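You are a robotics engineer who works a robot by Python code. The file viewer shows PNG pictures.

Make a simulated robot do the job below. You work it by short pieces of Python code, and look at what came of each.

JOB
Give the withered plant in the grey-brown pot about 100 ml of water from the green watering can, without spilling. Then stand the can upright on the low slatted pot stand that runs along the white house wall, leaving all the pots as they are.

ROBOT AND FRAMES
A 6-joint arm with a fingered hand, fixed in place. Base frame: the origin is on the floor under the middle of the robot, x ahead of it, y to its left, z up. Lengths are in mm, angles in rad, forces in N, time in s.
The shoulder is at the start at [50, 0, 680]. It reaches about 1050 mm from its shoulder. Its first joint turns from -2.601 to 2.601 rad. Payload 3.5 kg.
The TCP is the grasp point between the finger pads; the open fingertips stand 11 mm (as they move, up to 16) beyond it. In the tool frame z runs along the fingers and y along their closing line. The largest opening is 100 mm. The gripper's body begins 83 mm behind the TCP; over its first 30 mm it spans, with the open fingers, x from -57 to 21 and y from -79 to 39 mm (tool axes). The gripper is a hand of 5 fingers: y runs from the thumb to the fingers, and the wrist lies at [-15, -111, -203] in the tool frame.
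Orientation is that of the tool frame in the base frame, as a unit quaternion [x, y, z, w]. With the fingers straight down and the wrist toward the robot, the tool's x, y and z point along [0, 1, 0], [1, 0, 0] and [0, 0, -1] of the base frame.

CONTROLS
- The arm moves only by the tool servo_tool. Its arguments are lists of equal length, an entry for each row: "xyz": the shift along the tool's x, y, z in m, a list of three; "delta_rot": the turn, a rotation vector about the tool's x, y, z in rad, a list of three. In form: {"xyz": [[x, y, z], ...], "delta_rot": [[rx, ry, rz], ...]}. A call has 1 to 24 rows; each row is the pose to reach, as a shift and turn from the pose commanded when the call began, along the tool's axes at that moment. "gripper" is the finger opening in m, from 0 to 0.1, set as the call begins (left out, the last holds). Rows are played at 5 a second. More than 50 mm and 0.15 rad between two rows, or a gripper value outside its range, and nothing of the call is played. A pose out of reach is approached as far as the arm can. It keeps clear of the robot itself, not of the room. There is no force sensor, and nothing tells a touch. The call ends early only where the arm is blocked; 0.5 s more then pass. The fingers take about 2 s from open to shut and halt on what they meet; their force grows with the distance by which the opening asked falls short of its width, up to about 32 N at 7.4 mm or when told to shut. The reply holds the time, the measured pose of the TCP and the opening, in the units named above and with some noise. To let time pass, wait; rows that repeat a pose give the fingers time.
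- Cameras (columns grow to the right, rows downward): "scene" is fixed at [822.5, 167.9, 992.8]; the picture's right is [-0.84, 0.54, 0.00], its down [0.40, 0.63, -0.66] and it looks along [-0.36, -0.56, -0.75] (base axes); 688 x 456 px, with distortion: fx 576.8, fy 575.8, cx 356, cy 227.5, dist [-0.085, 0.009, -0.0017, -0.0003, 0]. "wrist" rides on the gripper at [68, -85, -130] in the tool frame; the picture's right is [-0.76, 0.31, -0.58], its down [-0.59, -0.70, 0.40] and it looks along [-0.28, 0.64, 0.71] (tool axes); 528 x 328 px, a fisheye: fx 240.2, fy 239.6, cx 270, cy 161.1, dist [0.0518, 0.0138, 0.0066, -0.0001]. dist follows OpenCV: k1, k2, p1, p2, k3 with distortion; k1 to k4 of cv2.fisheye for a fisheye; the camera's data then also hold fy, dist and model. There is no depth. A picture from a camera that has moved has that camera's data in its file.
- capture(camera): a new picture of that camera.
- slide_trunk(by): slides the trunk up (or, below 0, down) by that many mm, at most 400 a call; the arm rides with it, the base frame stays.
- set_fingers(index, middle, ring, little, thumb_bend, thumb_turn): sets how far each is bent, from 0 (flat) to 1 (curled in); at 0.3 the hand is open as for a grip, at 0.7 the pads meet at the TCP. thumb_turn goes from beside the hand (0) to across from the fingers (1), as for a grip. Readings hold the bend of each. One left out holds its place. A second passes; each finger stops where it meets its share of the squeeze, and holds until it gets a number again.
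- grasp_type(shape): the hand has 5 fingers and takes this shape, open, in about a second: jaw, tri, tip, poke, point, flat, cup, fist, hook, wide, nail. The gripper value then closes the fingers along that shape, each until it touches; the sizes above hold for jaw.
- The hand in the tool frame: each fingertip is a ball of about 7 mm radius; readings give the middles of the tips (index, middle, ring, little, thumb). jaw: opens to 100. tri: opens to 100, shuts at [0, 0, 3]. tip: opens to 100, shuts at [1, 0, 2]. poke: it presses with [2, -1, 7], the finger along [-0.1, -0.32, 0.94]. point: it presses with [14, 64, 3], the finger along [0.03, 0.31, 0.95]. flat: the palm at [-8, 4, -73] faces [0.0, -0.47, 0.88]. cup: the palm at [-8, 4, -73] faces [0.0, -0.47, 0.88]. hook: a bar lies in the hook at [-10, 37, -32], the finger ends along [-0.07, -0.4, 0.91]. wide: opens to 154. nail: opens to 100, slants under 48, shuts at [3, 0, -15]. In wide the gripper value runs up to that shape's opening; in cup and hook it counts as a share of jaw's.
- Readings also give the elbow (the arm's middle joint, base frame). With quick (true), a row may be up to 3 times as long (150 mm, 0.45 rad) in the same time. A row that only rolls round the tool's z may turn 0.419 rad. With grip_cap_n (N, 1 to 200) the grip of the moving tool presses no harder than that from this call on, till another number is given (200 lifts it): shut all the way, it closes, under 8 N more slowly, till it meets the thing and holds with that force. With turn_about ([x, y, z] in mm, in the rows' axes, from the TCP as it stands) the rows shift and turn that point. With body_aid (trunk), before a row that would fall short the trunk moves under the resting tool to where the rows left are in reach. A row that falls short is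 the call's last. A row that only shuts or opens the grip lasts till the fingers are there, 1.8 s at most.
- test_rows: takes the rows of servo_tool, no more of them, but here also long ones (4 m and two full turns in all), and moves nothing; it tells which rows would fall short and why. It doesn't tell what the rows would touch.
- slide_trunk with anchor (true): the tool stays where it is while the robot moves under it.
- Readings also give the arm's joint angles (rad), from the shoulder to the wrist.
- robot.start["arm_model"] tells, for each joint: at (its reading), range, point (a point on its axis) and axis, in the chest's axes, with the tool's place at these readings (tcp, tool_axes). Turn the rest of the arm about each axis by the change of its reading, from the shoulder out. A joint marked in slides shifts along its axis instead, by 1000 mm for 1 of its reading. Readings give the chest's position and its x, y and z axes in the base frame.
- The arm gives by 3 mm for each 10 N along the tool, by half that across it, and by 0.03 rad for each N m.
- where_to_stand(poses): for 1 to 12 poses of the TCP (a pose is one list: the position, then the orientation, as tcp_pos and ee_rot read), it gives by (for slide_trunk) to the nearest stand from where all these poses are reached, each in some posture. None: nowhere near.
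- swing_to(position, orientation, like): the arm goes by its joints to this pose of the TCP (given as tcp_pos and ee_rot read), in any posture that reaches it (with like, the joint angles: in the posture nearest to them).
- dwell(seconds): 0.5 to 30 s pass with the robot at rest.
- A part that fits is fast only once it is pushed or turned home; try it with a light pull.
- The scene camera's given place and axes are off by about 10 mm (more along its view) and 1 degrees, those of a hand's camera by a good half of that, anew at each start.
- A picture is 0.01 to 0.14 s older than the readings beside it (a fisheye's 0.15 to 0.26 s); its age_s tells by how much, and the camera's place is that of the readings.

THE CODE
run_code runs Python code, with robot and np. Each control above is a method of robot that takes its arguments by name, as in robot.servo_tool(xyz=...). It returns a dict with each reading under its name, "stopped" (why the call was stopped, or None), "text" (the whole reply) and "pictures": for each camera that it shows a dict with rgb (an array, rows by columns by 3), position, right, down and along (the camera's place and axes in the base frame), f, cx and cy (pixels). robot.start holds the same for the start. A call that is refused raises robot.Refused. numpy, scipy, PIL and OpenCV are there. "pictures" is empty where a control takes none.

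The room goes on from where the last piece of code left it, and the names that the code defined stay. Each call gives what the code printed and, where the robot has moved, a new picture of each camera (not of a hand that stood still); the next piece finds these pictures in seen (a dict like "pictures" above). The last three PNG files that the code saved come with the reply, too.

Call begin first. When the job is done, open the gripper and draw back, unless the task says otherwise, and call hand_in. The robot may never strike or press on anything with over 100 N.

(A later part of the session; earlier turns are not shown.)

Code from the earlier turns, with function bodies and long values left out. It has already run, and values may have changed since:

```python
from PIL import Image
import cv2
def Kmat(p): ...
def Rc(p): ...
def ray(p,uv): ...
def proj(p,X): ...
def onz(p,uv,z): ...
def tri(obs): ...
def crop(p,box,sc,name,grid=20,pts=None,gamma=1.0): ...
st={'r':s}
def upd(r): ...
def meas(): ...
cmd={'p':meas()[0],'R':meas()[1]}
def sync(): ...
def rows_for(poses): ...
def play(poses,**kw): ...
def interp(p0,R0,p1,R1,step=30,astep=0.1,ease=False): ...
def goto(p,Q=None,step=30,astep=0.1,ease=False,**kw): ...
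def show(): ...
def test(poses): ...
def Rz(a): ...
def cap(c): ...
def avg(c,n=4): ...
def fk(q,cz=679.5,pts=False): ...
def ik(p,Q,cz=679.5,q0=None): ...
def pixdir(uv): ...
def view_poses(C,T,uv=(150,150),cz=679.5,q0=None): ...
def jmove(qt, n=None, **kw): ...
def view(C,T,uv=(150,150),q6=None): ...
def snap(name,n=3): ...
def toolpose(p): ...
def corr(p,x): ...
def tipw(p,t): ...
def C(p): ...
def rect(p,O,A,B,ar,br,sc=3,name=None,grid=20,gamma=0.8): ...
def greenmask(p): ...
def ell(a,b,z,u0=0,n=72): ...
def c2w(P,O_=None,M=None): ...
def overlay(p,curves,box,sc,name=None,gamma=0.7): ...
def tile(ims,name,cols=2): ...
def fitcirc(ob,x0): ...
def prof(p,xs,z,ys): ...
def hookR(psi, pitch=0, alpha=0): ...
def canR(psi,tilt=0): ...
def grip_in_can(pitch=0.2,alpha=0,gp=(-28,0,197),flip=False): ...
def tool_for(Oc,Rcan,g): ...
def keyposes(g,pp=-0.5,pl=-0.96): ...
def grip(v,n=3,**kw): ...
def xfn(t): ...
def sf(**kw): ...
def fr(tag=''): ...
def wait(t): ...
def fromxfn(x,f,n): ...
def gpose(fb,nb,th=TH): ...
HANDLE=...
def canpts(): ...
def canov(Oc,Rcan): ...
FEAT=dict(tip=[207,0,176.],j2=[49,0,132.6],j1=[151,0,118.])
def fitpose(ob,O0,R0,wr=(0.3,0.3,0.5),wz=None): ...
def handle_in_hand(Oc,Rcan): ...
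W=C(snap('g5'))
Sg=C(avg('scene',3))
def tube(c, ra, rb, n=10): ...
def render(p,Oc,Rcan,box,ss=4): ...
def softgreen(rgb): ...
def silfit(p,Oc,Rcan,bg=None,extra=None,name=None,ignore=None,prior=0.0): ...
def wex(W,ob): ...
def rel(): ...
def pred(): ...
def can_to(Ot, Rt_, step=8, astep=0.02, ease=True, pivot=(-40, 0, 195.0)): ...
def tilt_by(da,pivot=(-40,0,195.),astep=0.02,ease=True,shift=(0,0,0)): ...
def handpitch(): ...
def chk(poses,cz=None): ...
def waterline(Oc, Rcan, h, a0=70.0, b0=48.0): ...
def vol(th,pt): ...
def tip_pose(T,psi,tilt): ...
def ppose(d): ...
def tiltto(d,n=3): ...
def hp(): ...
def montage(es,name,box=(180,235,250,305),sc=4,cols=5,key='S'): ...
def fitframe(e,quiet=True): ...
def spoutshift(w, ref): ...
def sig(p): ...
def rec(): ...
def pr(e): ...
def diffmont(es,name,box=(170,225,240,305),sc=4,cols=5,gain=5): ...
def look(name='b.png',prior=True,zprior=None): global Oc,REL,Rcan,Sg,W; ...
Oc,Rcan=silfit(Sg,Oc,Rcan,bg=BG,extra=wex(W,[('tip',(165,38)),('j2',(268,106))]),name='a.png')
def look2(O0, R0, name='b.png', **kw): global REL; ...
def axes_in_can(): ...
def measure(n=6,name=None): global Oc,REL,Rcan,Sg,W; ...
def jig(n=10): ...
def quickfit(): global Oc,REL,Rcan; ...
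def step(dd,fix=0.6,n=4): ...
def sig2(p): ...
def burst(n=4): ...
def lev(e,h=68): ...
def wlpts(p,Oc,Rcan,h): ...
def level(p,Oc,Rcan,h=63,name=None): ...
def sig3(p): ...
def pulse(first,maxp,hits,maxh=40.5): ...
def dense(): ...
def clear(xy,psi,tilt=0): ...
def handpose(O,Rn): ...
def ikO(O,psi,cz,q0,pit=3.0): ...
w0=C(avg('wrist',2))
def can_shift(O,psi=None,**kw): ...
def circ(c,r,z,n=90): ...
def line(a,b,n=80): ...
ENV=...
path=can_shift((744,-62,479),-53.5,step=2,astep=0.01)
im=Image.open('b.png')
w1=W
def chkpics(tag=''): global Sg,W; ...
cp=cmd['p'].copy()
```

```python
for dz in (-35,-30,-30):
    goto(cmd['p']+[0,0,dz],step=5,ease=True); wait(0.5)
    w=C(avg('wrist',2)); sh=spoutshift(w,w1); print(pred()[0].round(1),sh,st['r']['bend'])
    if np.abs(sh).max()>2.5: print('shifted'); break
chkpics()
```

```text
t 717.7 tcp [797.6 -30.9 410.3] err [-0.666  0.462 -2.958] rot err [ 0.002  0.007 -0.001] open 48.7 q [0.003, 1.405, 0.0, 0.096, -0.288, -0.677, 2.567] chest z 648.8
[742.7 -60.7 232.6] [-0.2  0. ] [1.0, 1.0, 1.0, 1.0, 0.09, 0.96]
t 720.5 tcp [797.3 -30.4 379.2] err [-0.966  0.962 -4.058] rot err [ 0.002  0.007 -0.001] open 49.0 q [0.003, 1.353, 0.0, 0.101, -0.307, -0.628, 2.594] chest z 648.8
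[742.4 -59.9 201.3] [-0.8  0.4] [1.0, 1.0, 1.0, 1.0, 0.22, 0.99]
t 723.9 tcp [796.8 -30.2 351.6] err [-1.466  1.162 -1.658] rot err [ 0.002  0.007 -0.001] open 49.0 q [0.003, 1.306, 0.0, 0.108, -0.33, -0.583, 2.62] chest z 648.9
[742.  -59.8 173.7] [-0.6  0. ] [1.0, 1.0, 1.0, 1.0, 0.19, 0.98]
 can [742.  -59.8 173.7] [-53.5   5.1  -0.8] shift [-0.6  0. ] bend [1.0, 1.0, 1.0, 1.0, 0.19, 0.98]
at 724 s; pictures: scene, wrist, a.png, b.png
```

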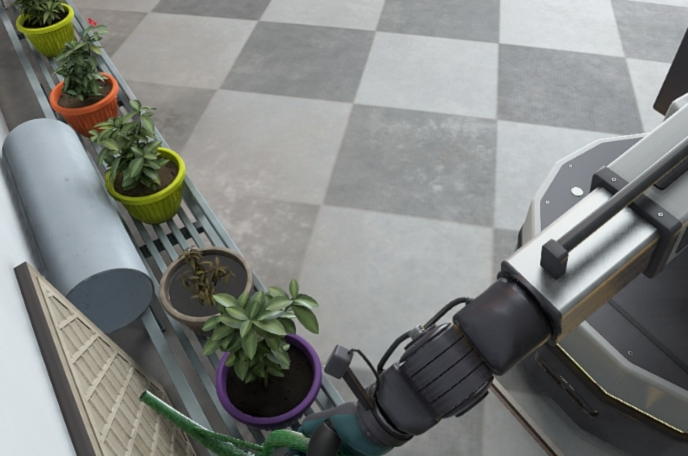

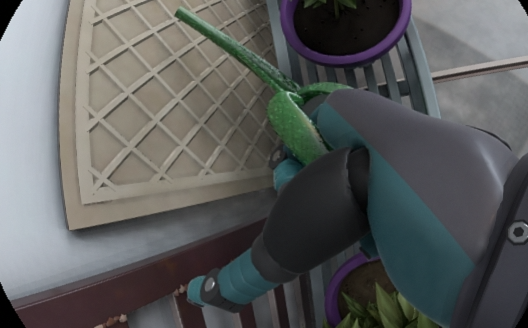

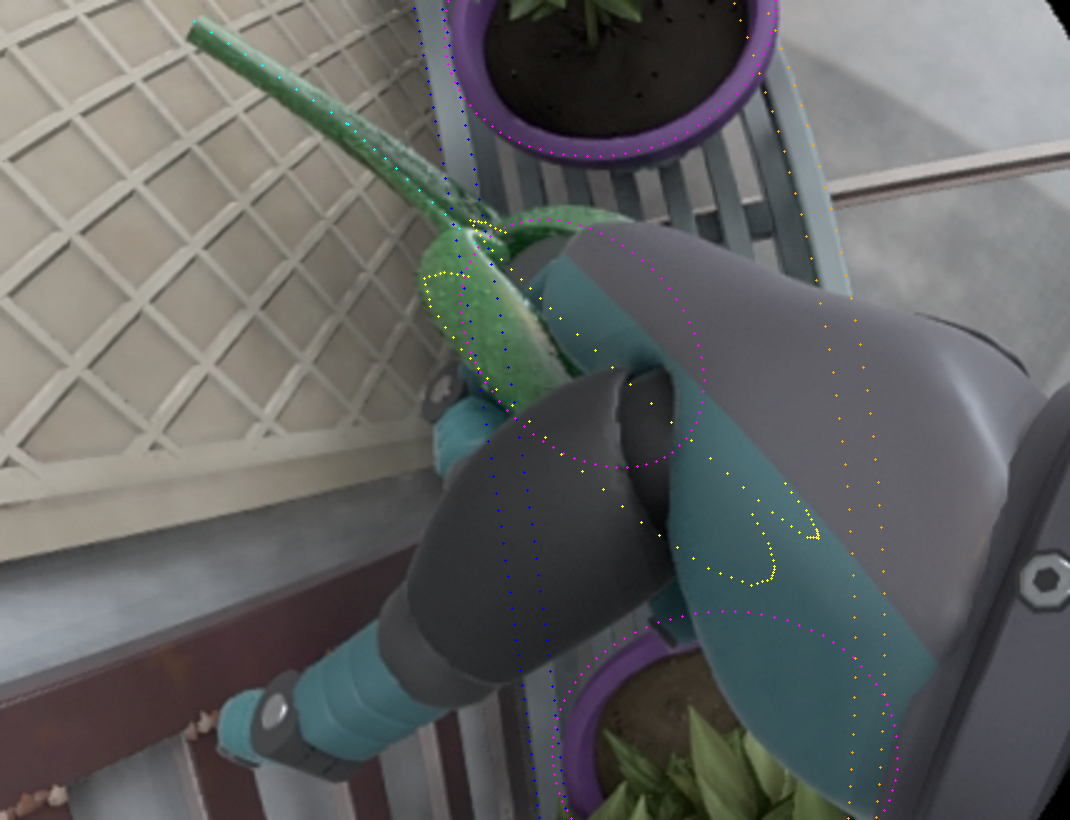

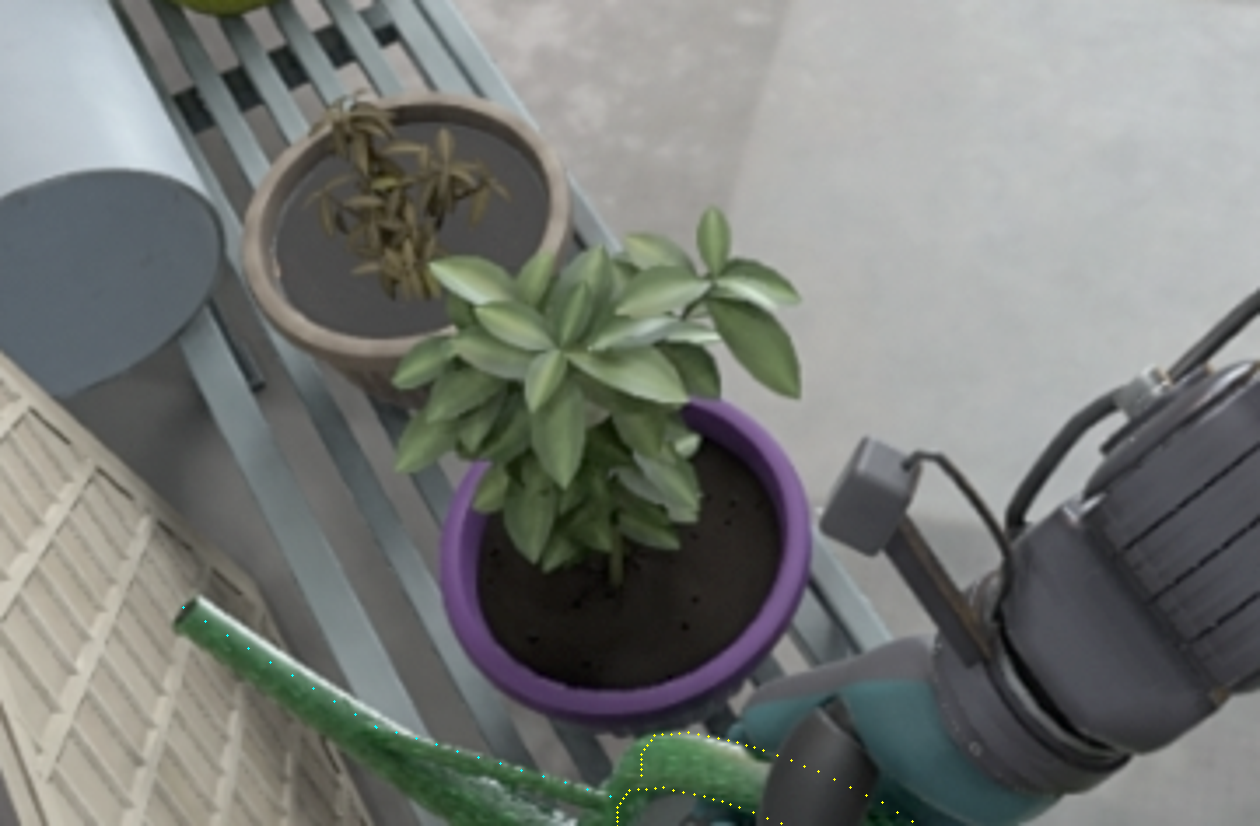

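```python
def avgz(n=4):
    ps=[]
    for i in range(n):
        r=robot.capture(camera='wrist'); ps.append(r['tcp_pos'] if 'tcp_pos' in r else meas()[0])
    return np.mean(ps,axis=0)
goto(cmd['p']+[0,0,-11],step=3,ease=True); wait(0.5)
for i in range(8):
    play([(cmd['p']+[0,0,-1],cmd['R']),(cmd['p']+[0,0,-2],cmd['R'])]); wait(0.5)
    w=C(avg('wrist',2)); sh=spoutshift(w,w1); print(cmd['p'].round(1),(avgz()-cmd['p']).round(1),pred()[0].round(1),sh,st['r']['bend'])
    if np.abs(sh).max()>2.0: print('shifted'); break
chkpics()
```

```text
t 726.2 tcp [797.4 -29.8 339.6] err [-0.866  1.562 -2.658] rot err [ 0.002  0.007 -0.001] open 49.1 q [0.002, 1.288, 0.0, 0.112, -0.34, -0.567, 2.632] chest z 648.8
[798.3 -31.4 340.3] [-0.2  1.3 -1. ] [743.1 -59.6 161.5] [-0.6 -0.2] [1.0, 1.0, 1.0, 1.0, 0.09, 0.96]
[798.3 -31.4 338.3] [ 0.1  0.4 -2.6] [743.5 -60.8 157.9] [-0.6 -0.4] [1.0, 1.0, 1.0, 1.0, 0.09, 0.96]
[798.3 -31.4 336.3] [-1.   2.  -3.4] [742.3 -58.9 155.1] [-1.   0.2] [1.0, 1.0, 1.0, 1.0, 0.14, 0.97]
[798.3 -31.4 334.3] [-1.2  1.6 -2.2] [742.1 -59.3 154.3] [-0.6  0.4] [1.0, 1.0, 1.0, 1.0, 0.1, 0.96]
[798.3 -31.4 332.3] [ 0.4  1.9 -3.4] [743.9 -58.7 151. ] [-0.6  0.4] [1.0, 1.0, 1.0, 1.0, 0.21, 0.99]
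[798.3 -31.4 330.3] [-1.   2.5 -2.6] [742.3 -58.4 149.9] [-1.2  1.4] [1.0, 1.0, 1.0, 1.0, 0.22, 0.99]
[798.3 -31.4 328.3] [-0.7  1.6 -1.4] [742.8 -60.8 149.3] [-2.2  1.4] [1.0, 1.0, 1.0, 1.0, 0.17, 0.98]
shifted
 can [742.8 -60.8 149.3] [-53.1   4.9  -1.1] shift [-2.2  1.4] bend [1.0, 1.0, 1.0, 1.0, 0.17, 0.98]
at 735 s; pictures: scene, wrist, a.png, b.png
```

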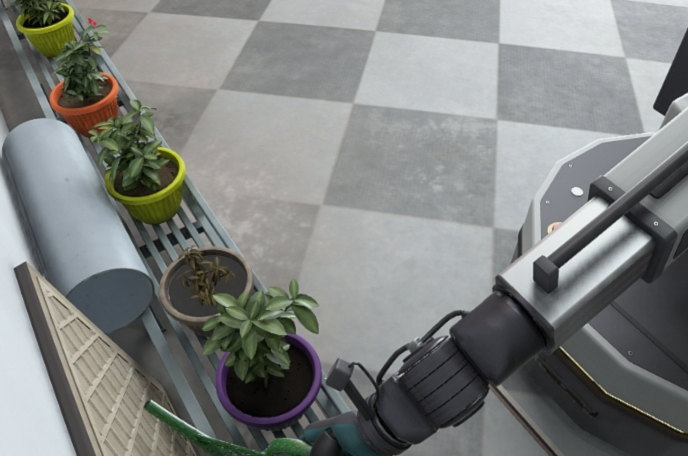

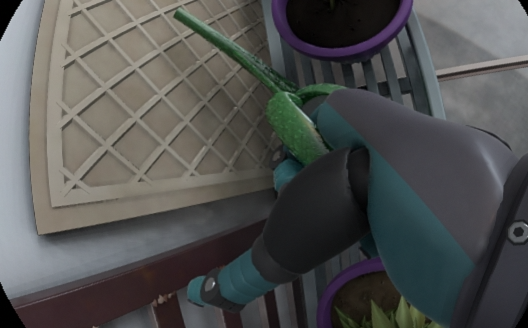

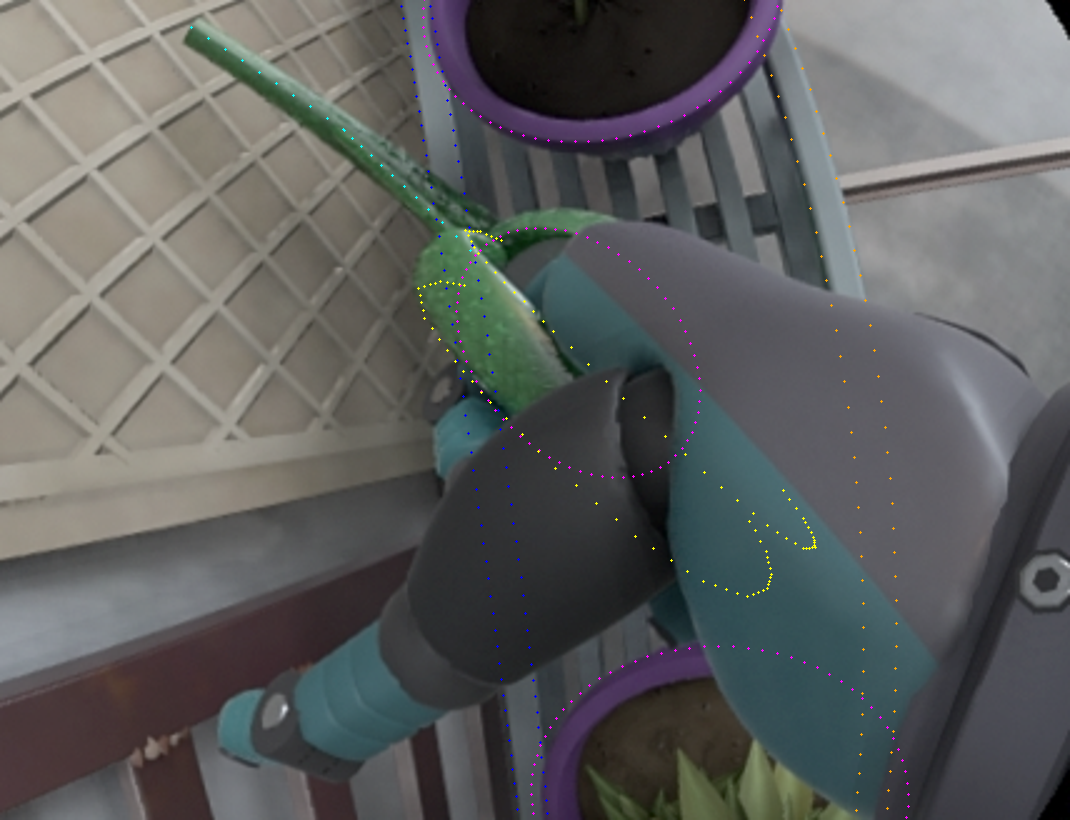

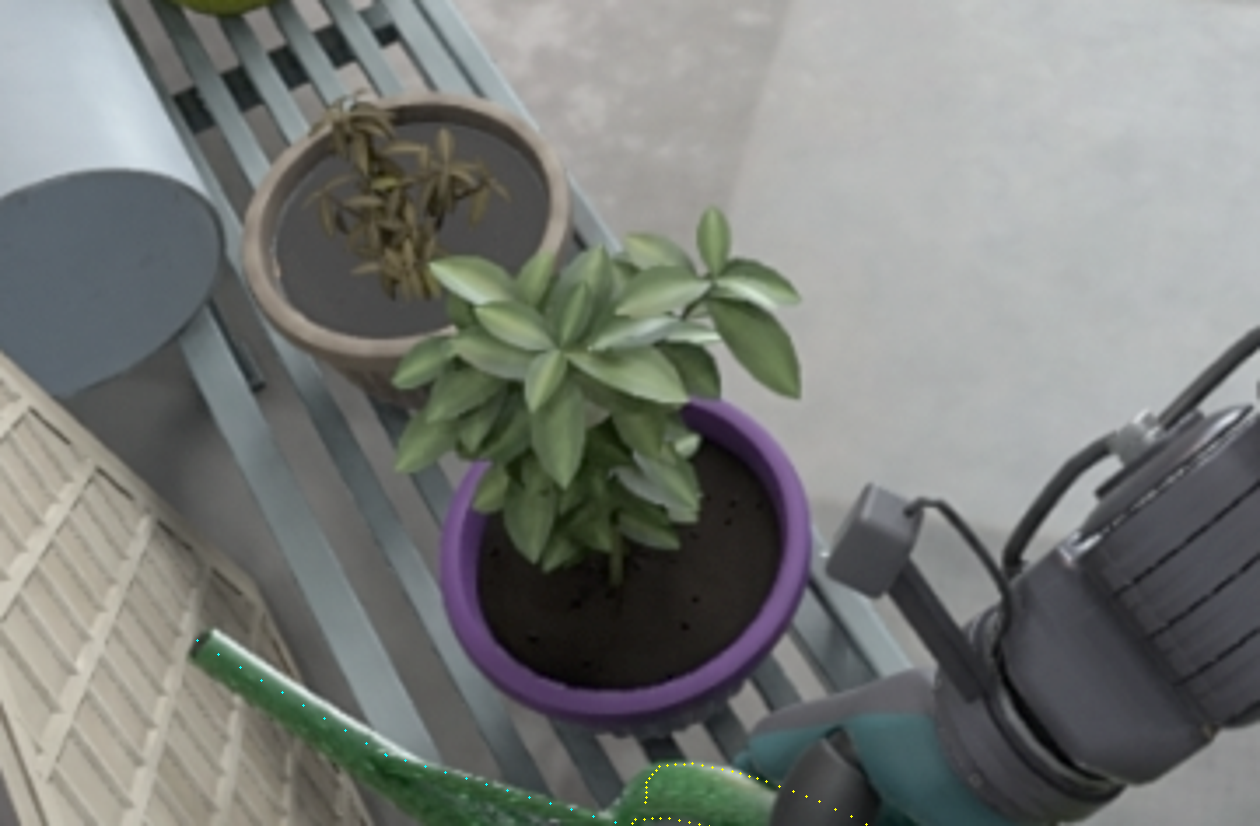

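```python
u=np.array([np.cos(np.radians(-53.4)),np.sin(np.radians(-53.4)),0]); Ofin=np.array([743,-60,146.]); Rfin=canR(np.radians(-53.4))
for i in range(4):
    d=-3.8*u+[0,0,-1.7]
    play([(cmd['p']+d*k/3,cmd['R']) for k in (1,2,3)]); wait(0.5)
    w=C(avg('wrist',2)); sh=spoutshift(w,w1); print(cmd['p'].round(1),(meas()[0]-cmd['p']).round(1),(meas()[1]*cmd['R'].inv()).as_rotvec().round(3),sh,st['r']['bend'])
def finpics():
    global W,Sg
    W=C(avg('wrist',2)); Sg=C(avg('scene',2))
    overlay(W,ENV+canov(Ofin,Rfin)[1:],(100,0,528,328),2.5,'a.png',gamma=0.8)
    overlay(Sg,canov(Ofin,Rfin)[2:],(120,360,380,456),5,'b.png',gamma=0.8)
finpics()
```

```text
[796.  -28.3 326.6] [-1.4  2.8 -1.3] [-0.007  0.005  0.003] [-3.8 -0.2] [1.0, 1.0, 1.0, 1.0, 0.09, 0.96]
[793.7 -25.3 324.9] [-0.2  1.7 -2.4] [-0.009  0.006  0.002] [-5.4 -1.2] [1.0, 1.0, 1.0, 1.0, 0.15, 0.97]
[791.5 -22.2 323.2] [-1.4  3.4 -2.7] [-0.007  0.009  0.005] [-7.6 -2.4] [1.0, 1.0, 1.0, 1.0, 0.1, 0.96]
[789.2 -19.2 321.5] [-0.6  0.6 -1.6] [-0.007  0.009  0.005] [-9.2 -3.2] [1.0, 1.0, 1.0, 1.0, 0.21, 0.98]
at 741 s; pictures: scene, wrist, a.png, b.png
```

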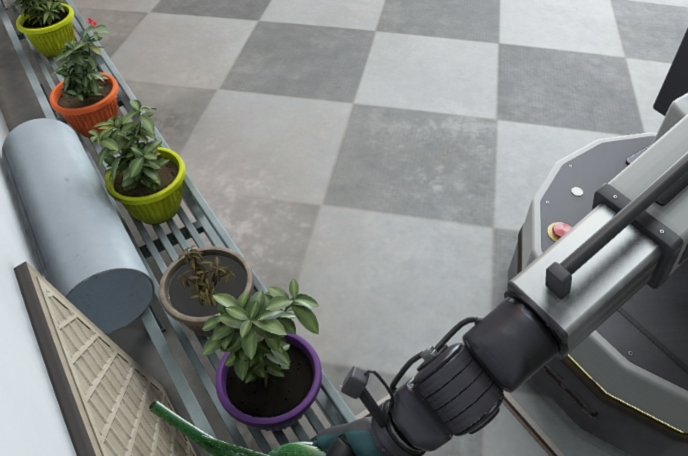

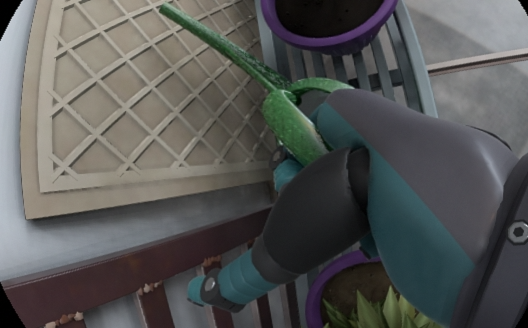

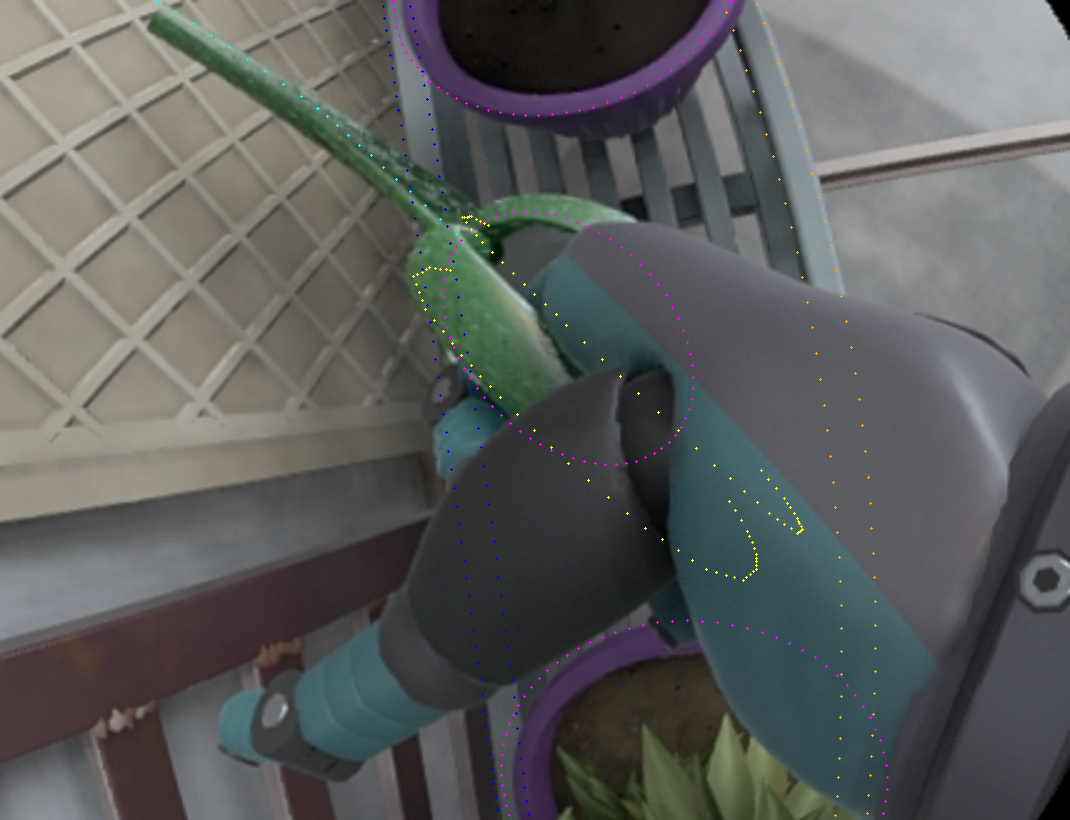

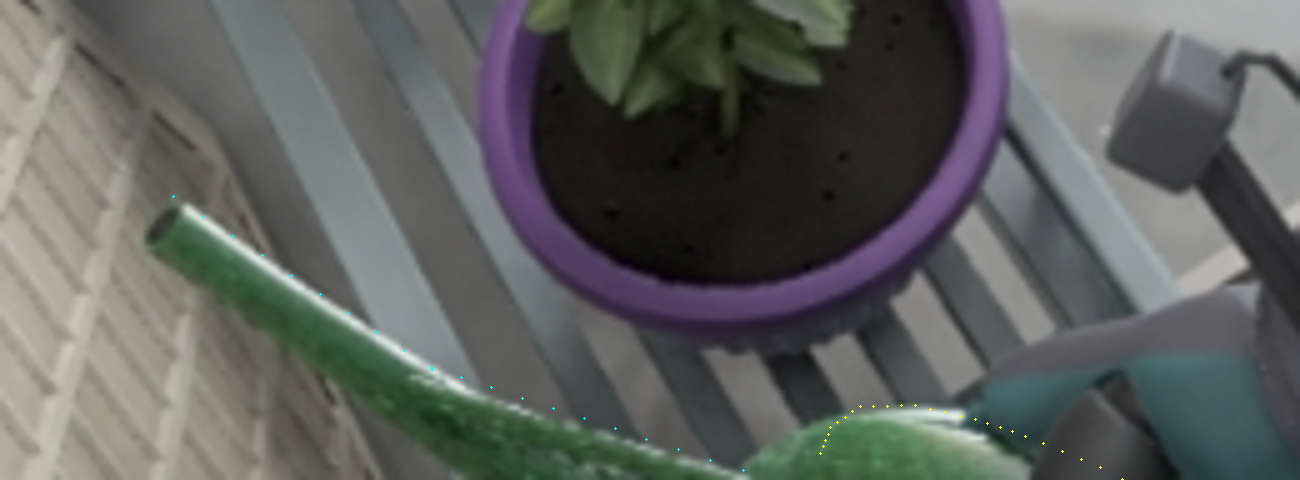

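```python
def tipshift(s,ref,box=(144,394,176,422)):
    x0,y0,x1,y1=box
    a=softgreen(ref['rgb'])[y0:y1,x0:x1].clip(0,.25); b=softgreen(s['rgb'])[y0-14:y1+14,x0-14:x1+14].clip(0,.25)
    a=cv2.resize(a,None,fx=5,fy=5,interpolation=cv2.INTER_CUBIC); b=cv2.resize(b,None,fx=5,fy=5,interpolation=cv2.INTER_CUBIC)
    m=cv2.matchTemplate(b,a,cv2.TM_CCOEFF_NORMED); l=cv2.minMaxLoc(m)[3]; return np.round([l[0]/5-14,l[1]/5-14],1)
s1=Sg; w2=W
def stat():
    w=C(avg('wrist',2)); s=avg('scene',2)
    print(cmd['p'].round(1),(meas()[0]-cmd['p']).round(1),(meas()[1]*cmd['R'].inv()).as_rotvec().round(3),'wrist',spoutshift(w,w2),'tip',tipshift(s,s1),st['r']['bend'][:4])
for i in range(3):
    d=np.array([0,0,-2.])-1.0*u
    play([(cmd['p']+d*k/2,cmd['R']) for k in (1,2)]); wait(0.5); stat()
finpics()
```

```text
[788.6 -18.4 319.5] [-1.3  2.3 -1.4] [-0.007  0.016  0.005] wrist [-1.8 -0.6] tip [0.2 0.4] [1.0, 1.0, 1.0, 1.0]
[788.  -17.6 317.5] [-0.2  1.1 -1.1] [-0.01   0.014  0.005] wrist [-4.  -2.8] tip [0.2 0.4] [1.0, 1.0, 1.0, 1.0]
[787.4 -16.8 315.5] [-2.2  1.8 -0.7] [-0.009  0.016  0.004] wrist [-5.8 -2.8] tip [0.  0.6] [1.0, 1.0, 1.0, 1.0]
at 745 s; pictures: scene, wrist, a.png, b.png
```

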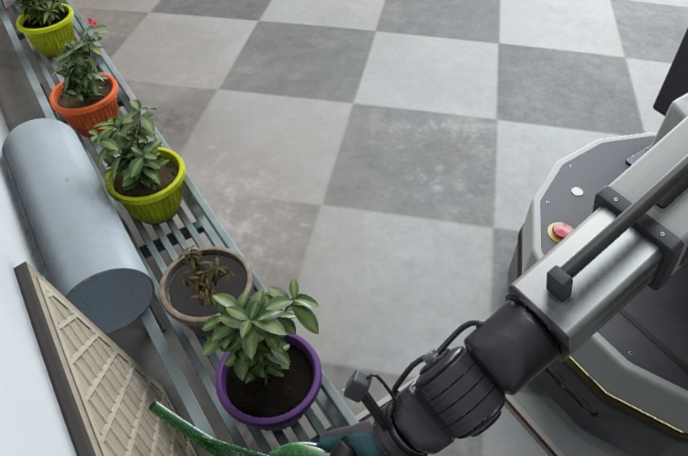

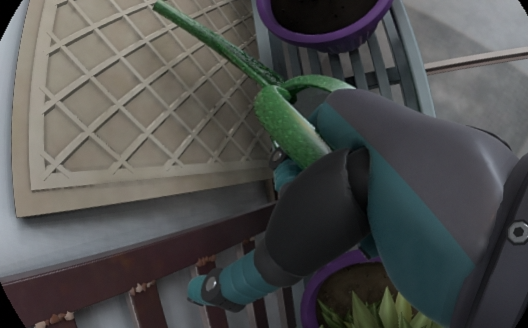

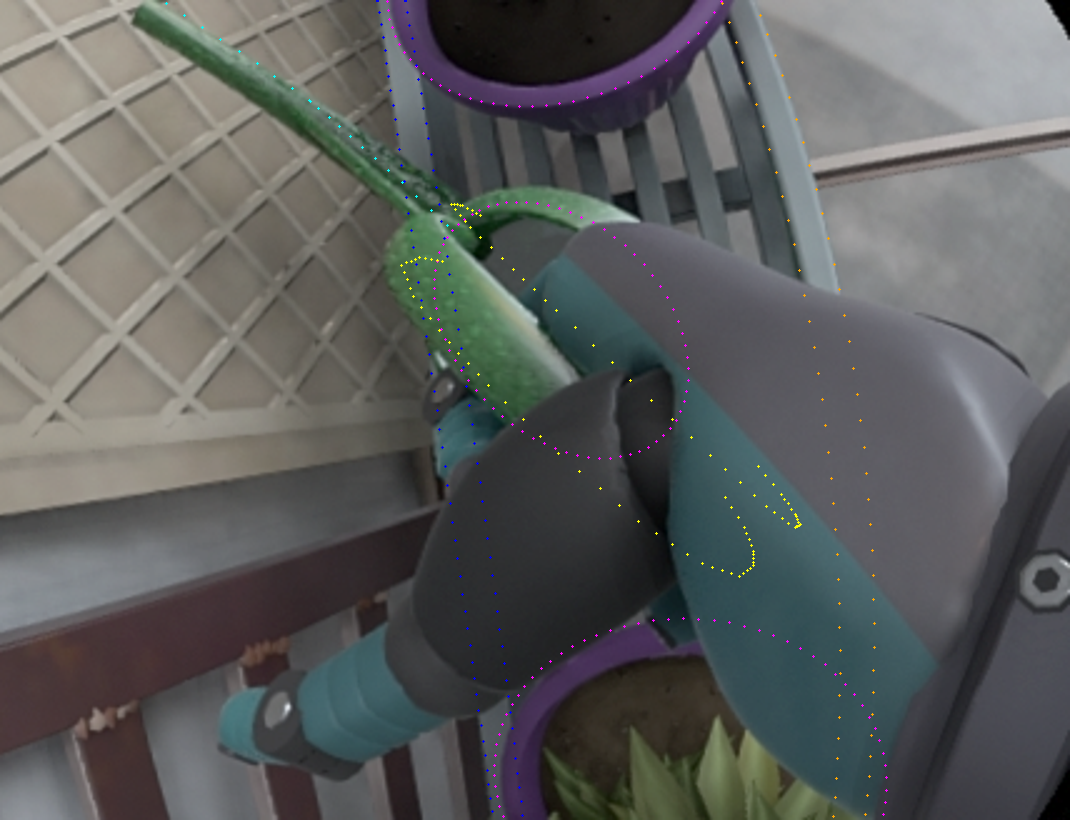

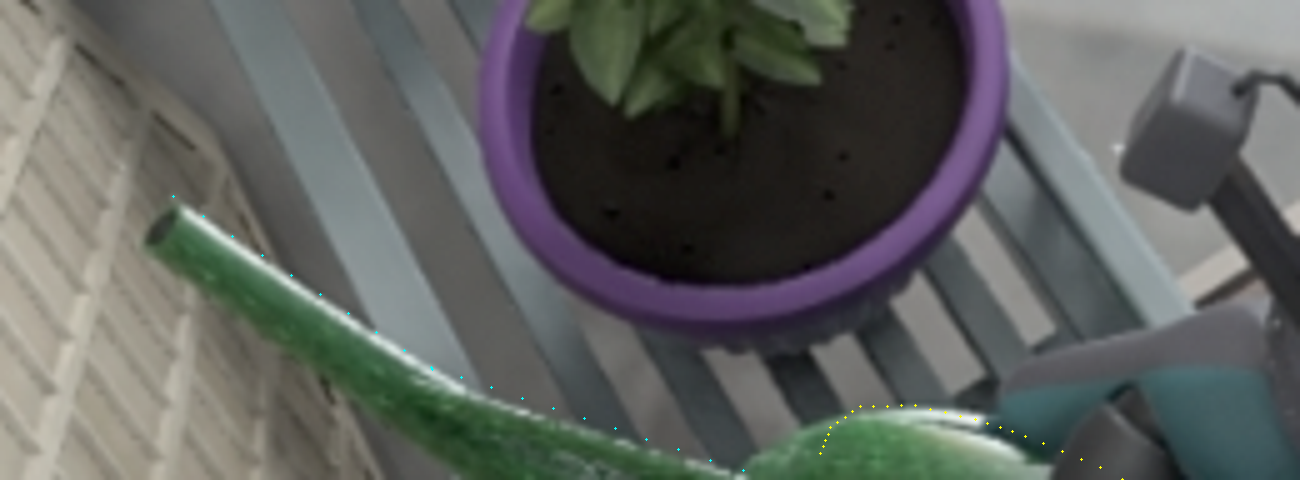

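```python
print(FEAT)
crop(W,(140,0,340,130),6,'a.png',grid=10,gamma=0.8)
crop(Sg,(135,385,335,456),6,'b.png',grid=10,gamma=0.8)
for k in FEAT: print(k,proj(W,Ofin+Rfin.apply(FEAT[k])),proj(Sg,Ofin+Rfin.apply(FEAT[k])))
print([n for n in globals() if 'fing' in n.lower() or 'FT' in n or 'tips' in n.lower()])
```

```text
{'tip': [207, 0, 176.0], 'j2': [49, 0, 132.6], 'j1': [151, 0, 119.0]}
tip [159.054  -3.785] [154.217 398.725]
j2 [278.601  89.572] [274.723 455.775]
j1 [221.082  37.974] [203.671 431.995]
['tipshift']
at 745 s; pictures: a.png, b.png
```

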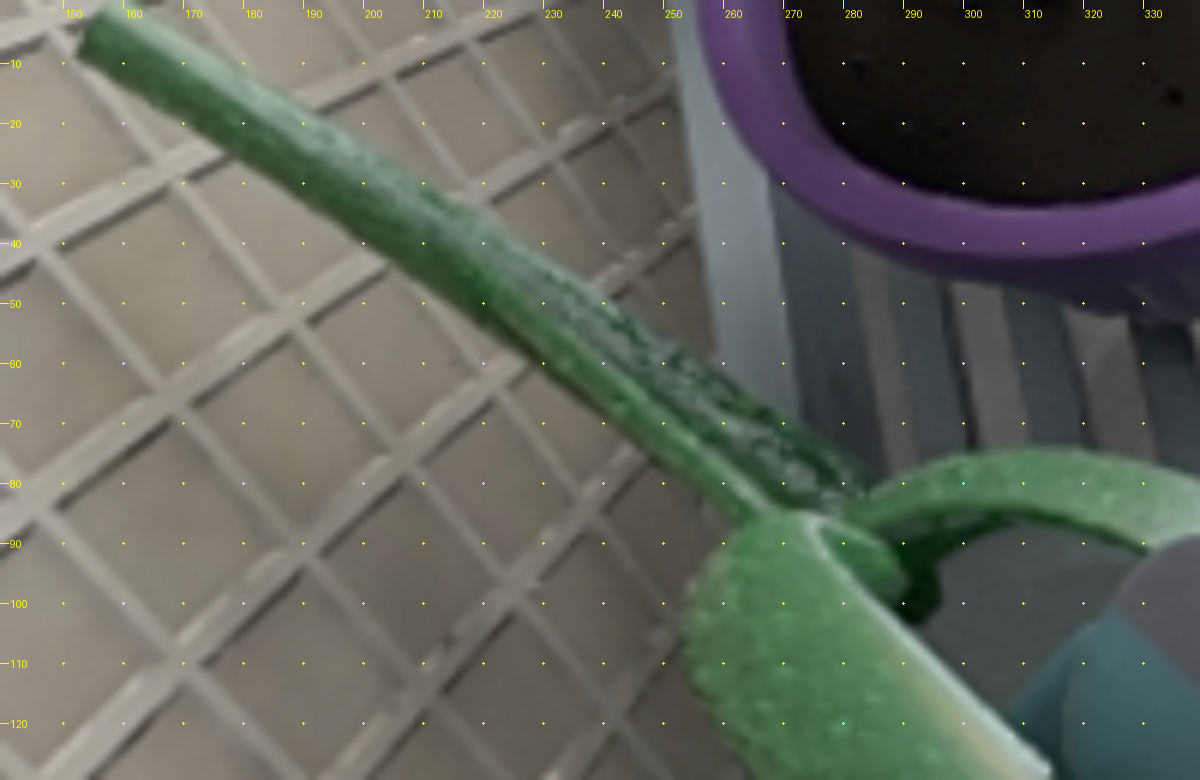

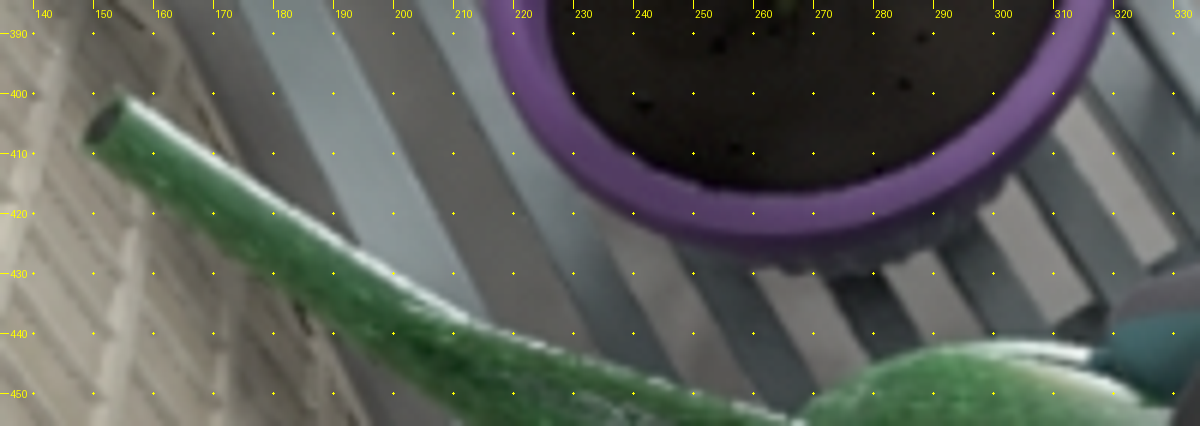

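```python
ob=[(W,'tip',(154.5,4.5)),(Sg,'tip',(151.8,404.8)),(W,'j2',(275,93)),(Sg,'j1',(203,437.5))]
Oa,Ra=fitpose(ob,Ofin,Rfin,wr=(0.005,0.005,0.5))
Oc,Rcan=Oa,Ra
mp,mR=meas(); mp=cmd['p']+[-1,1.7,-1]
def incan(t,p=None,Q=None): return Rcan.inv().apply((mp if p is None else p)+(mR if Q is None else Q).apply(t)-Oc).round(1)
print('axes',incan([fromxfn(6,-2,-55),fromxfn(-41,-13,-58)]).tolist())
print('tips now',incan(st['r']['fingertips']).tolist())
T7=np.array([[6,7,2],[-11,7,4],[-27,8,0],[-43,9,-12.]])
print('tips 0.7',incan(T7).tolist())
print('n in can',Rcan.inv().apply(mR.apply([0,-.471,.882])),'f',Rcan.inv().apply(mR.apply([0,.882,.471])),'x',Rcan.inv().apply(mR.apply([1,0,0])))
print(np.round(HANDLE,0).tolist())
print(clear(Oc[:2],Rcan.as_euler('ZYX',degrees=True)[0]))
```

```text
O [743.65  -57.288 147.435] yaw,pitch,roll [-51.527   0.145  -0.007] res [-0.2 -0.9 -0.7  0.4  1.2  0.9 -1.1 -0.4 -0.   0.5  0.1]
axes [[-6.9, 4.5, 170.7], [-51.5, 5.0, 152.0]]
tips now [[-35.7, 29.6, 203.1], [-39.6, 30.8, 191.0], [-53.1, 28.3, 187.1], [-71.8, 18.4, 180.9], [-30.4, 90.8, 218.7]]
tips 0.7 [[2.0, 57.7, 164.7], [-11.0, 60.6, 154.1], [-24.8, 57.7, 145.4], [-41.3, 47.9, 139.6]]
n in can [0.067 0.997 0.026] f [ 0.585 -0.018 -0.811] x [ 0.808 -0.07   0.585]
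[[41.0, 135.0], [36.0, 157.0], [26.0, 180.0], [11.0, 194.0], [-4.0, 199.0], [-16.0, 200.0], [-34.0, 197.0], [-54.0, 187.0], [-72.0, 170.0], [-86.0, 145.0], [-94.0, 115.0], [-96.0, 92.0], [-93.0, 65.0], [-79.0, 33.0]]
{'P1': 29, 'P2': 23, 'front': 20, 'back': 20, 'panel': 35, 'leaf1': 31}
at 745 s; pictures: none, as the robot has not moved
```

```python
play([(cmd['p']+np.array([0,0,4.])*k/2,cmd['R']) for k in (1,2)]); wait(0.5); stat()
mR=meas()[1]; mp=cmd['p']+[-1,1.7,-1]
print('axes',incan([fromxfn(6,-2,-55),fromxfn(-41,-13,-58)]).tolist())
for b in (0.9,0.82,0.76):
    sf(index=b,middle=b,ring=b,little=b); fr(); print('   in can',incan(st['r']['fingertips']).tolist()); stat()
finpics()
```

```text
[787.4 -16.8 319.5] [-1.1  1.5 -2.3] [-0.006  0.011  0.006] wrist [-4.2 -2.4] tip [-0.2  0.4] [1.0, 1.0, 1.0, 1.0]
axes [[-6.8, 4.5, 174.4], [-51.4, 5.0, 155.7]]
 747.0 38.3 [0.9, 0.9, 0.9, 0.93, 0.1, 0.96] [[4.0, -28.0, -14.0], [-9.0, -28.0, -15.0], [-24.0, -33.0, -18.0], [-31.0, -37.0, -29.0], [9.0, -56.0, 31.0]]
   in can [[-20.8, 45.8, 195.1], [-31.9, 45.7, 187.7], [-46.6, 44.1, 182.6], [-55.8, 33.9, 181.8], [-30.5, 90.5, 222.9]]
[787.4 -16.8 319.5] [-1.6  1.7 -2.8] [0.001 0.008 0.009] wrist [-5.  -3.4] tip [-0.2  0.4] [0.9, 0.9, 0.9, 0.93]
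 748.3 38.6 [0.82, 0.82, 0.81, 0.83, 0.1, 0.96] [[4.0, -16.0, -5.0], [-9.0, -16.0, -6.0], [-25.0, -18.0, -8.0], [-33.0, -22.0, -15.0], [9.0, -56.0, 31.0]]
   in can [[-13.5, 55.0, 186.4], [-24.0, 54.9, 178.6], [-37.9, 53.6, 170.4], [-47.6, 47.4, 168.9], [-30.5, 90.5, 222.9]]
[787.4 -16.8 319.5] [-1.6  1.7 -2.8] [0.001 0.008 0.009] wrist [-5.  -3.4] tip [0.  0.6] [0.82, 0.82, 0.81, 0.83]
 749.2 45.2 [0.77, 0.76, 0.76, 0.76, 0.26, 1.0] [[5.0, -5.0, -1.0], [-10.0, -5.0, -3.0], [-26.0, -6.0, -4.0], [-38.0, -8.0, -13.0], [9.0, -56.0, 31.0]]
   in can [[-5.8, 58.2, 178.0], [-17.9, 58.0, 168.8], [-31.4, 57.3, 160.7], [-43.2, 49.3, 154.9], [-30.5, 90.5, 222.9]]
[787.4 -16.8 319.5] [-1.6  1.7 -2.8] [-0.001  0.007  0.007] wrist [-5.  -3.4] tip [0.  0.6] [0.77, 0.76, 0.76, 0.76]
at 749 s; pictures: scene, wrist, a.png, b.png
```

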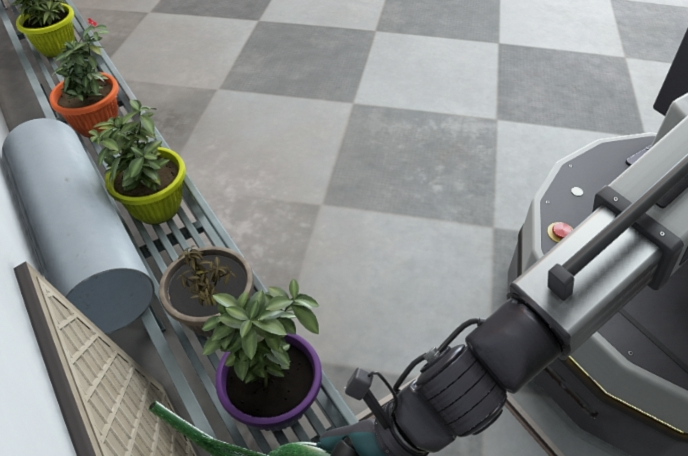

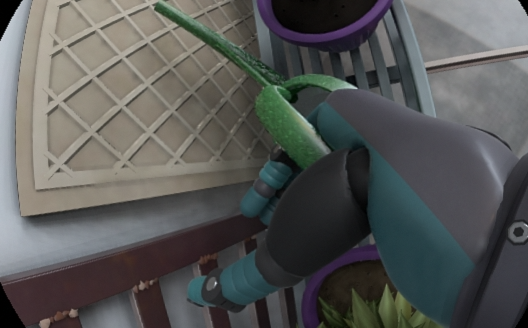

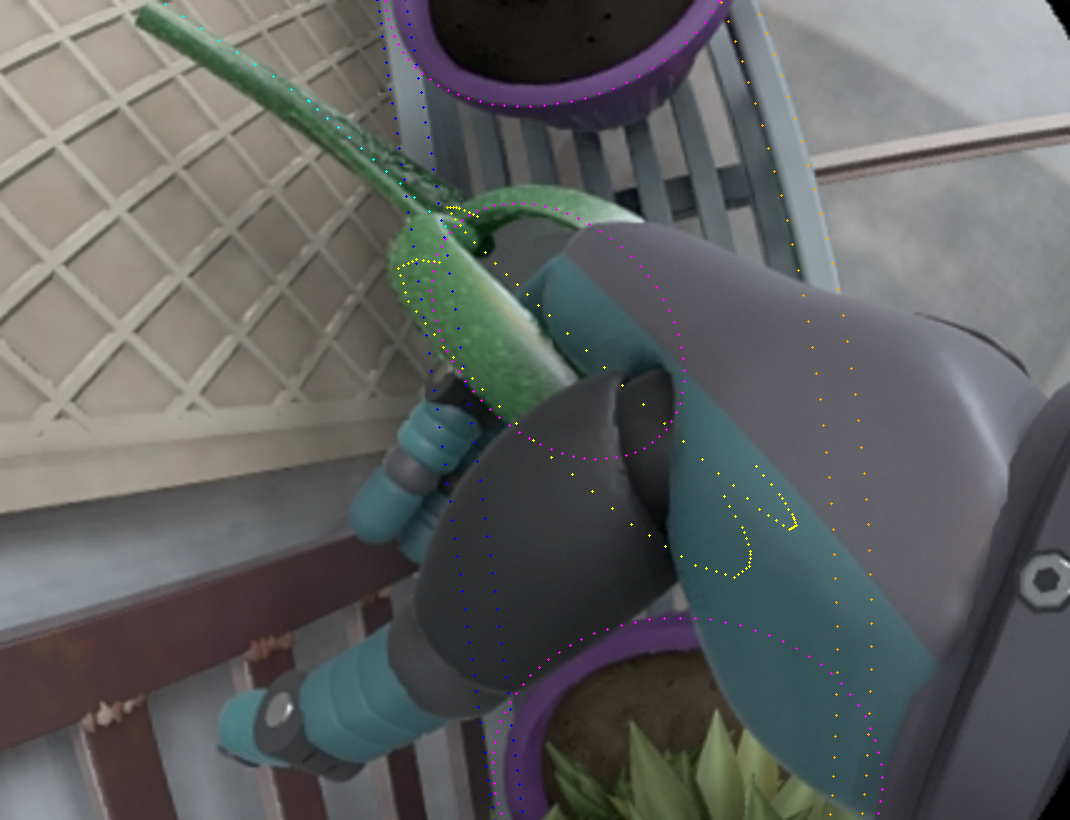

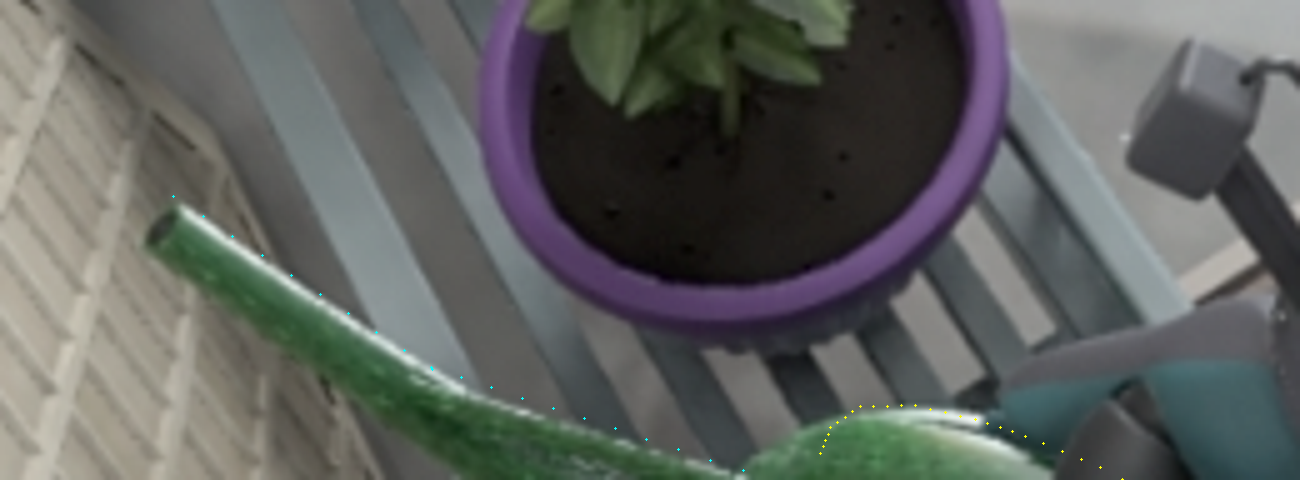

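```python
sf(index=0.735,middle=0.75,ring=0.76,little=0.77); print('   in can',incan(st['r']['fingertips']).tolist())
v=Rcan.apply([0,1,0]); v[2]=0; uu=Rcan.apply([1,0,0]); uu[2]=0
P0=cmd['p'].copy()
chk([(P0-v*d,cmd['R']) for d in (0,20,40,60,85)]+[(P0-v*85+[-25,0,0],cmd['R'])])
for d in (8,18,30,42):
    play(interp(cmd['p'],cmd['R'],P0-v*d,cmd['R'],3,0.02,False)); wait(0.5)
    s=avg('scene',2); ts=tipshift(s,s1); mp,mR=meas()
    print(d,(mp-cmd['p']).round(1),ts,st['r']['bend'][:4],incan(st['r']['fingertips']).tolist())
    if np.abs(ts-[0,.5]).max()>1.5: print('can moved'); break
Ofin,Rfin=Oc,Rcan
finpics()
```

```text
in can [[-0.7, 59.5, 172.7], [-16.3, 60.0, 166.9], [-31.4, 57.3, 160.7], [-42.7, 49.2, 156.6], [-30.2, 90.5, 223.4]]
    ([-0.02, 1.25, 0.0, 0.11, -0.4, -0.53, 2.7], np.float64(0.0))
    ([0.0, 1.24, 0.0, 0.09, -0.38, -0.51, 2.67], np.float64(0.0))
    ([0.02, 1.23, 0.0, 0.08, -0.35, -0.5, 2.64], np.float64(0.0))
    ([0.05, 1.22, 0.0, 0.06, -0.33, -0.48, 2.59], np.float64(0.0))
    ([0.08, 1.21, 0.0, 0.05, -0.29, -0.46, 2.54], np.float64(0.0))
    ([0.09, 1.19, 0.0, 0.02, -0.29, -0.44, 2.54], np.float64(0.0))
    ([0.09, 1.19, 0.0, 0.02, -0.29, -0.44, 2.54], np.float64(0.0))
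8 [-1.5  3.4 -2.8] [0.  0.6] [0.72, 0.75, 0.76, 0.77] [[-2.3, 52.2, 170.9], [-17.9, 52.8, 165.1], [-33.0, 50.1, 159.0], [-44.3, 42.1, 154.7], [-31.8, 82.9, 221.9]]
18 [-1.4  2.1 -2.1] [0.  0.6] [0.72, 0.75, 0.76, 0.77] [[-1.3, 41.5, 171.6], [-16.9, 42.0, 165.8], [-32.0, 39.3, 159.7], [-43.3, 31.4, 155.4], [-30.8, 72.1, 222.6]]
30 [ 0.2  1.2 -1.8] [0.  0.6] [0.72, 0.75, 0.76, 0.77] [[0.4, 30.1, 171.9], [-15.2, 30.7, 166.1], [-30.3, 28.0, 160.0], [-41.6, 20.0, 155.7], [-29.1, 60.8, 222.9]]
42 [-1.4  0.6 -1. ] [0.  0.6] [0.72, 0.75, 0.76, 0.77] [[-0.1, 16.5, 172.7], [-15.7, 17.1, 166.9], [-30.8, 14.3, 160.8], [-42.1, 6.4, 156.5], [-29.6, 47.2, 223.7]]
at 757 s; pictures: scene, wrist, a.png, b.png
```

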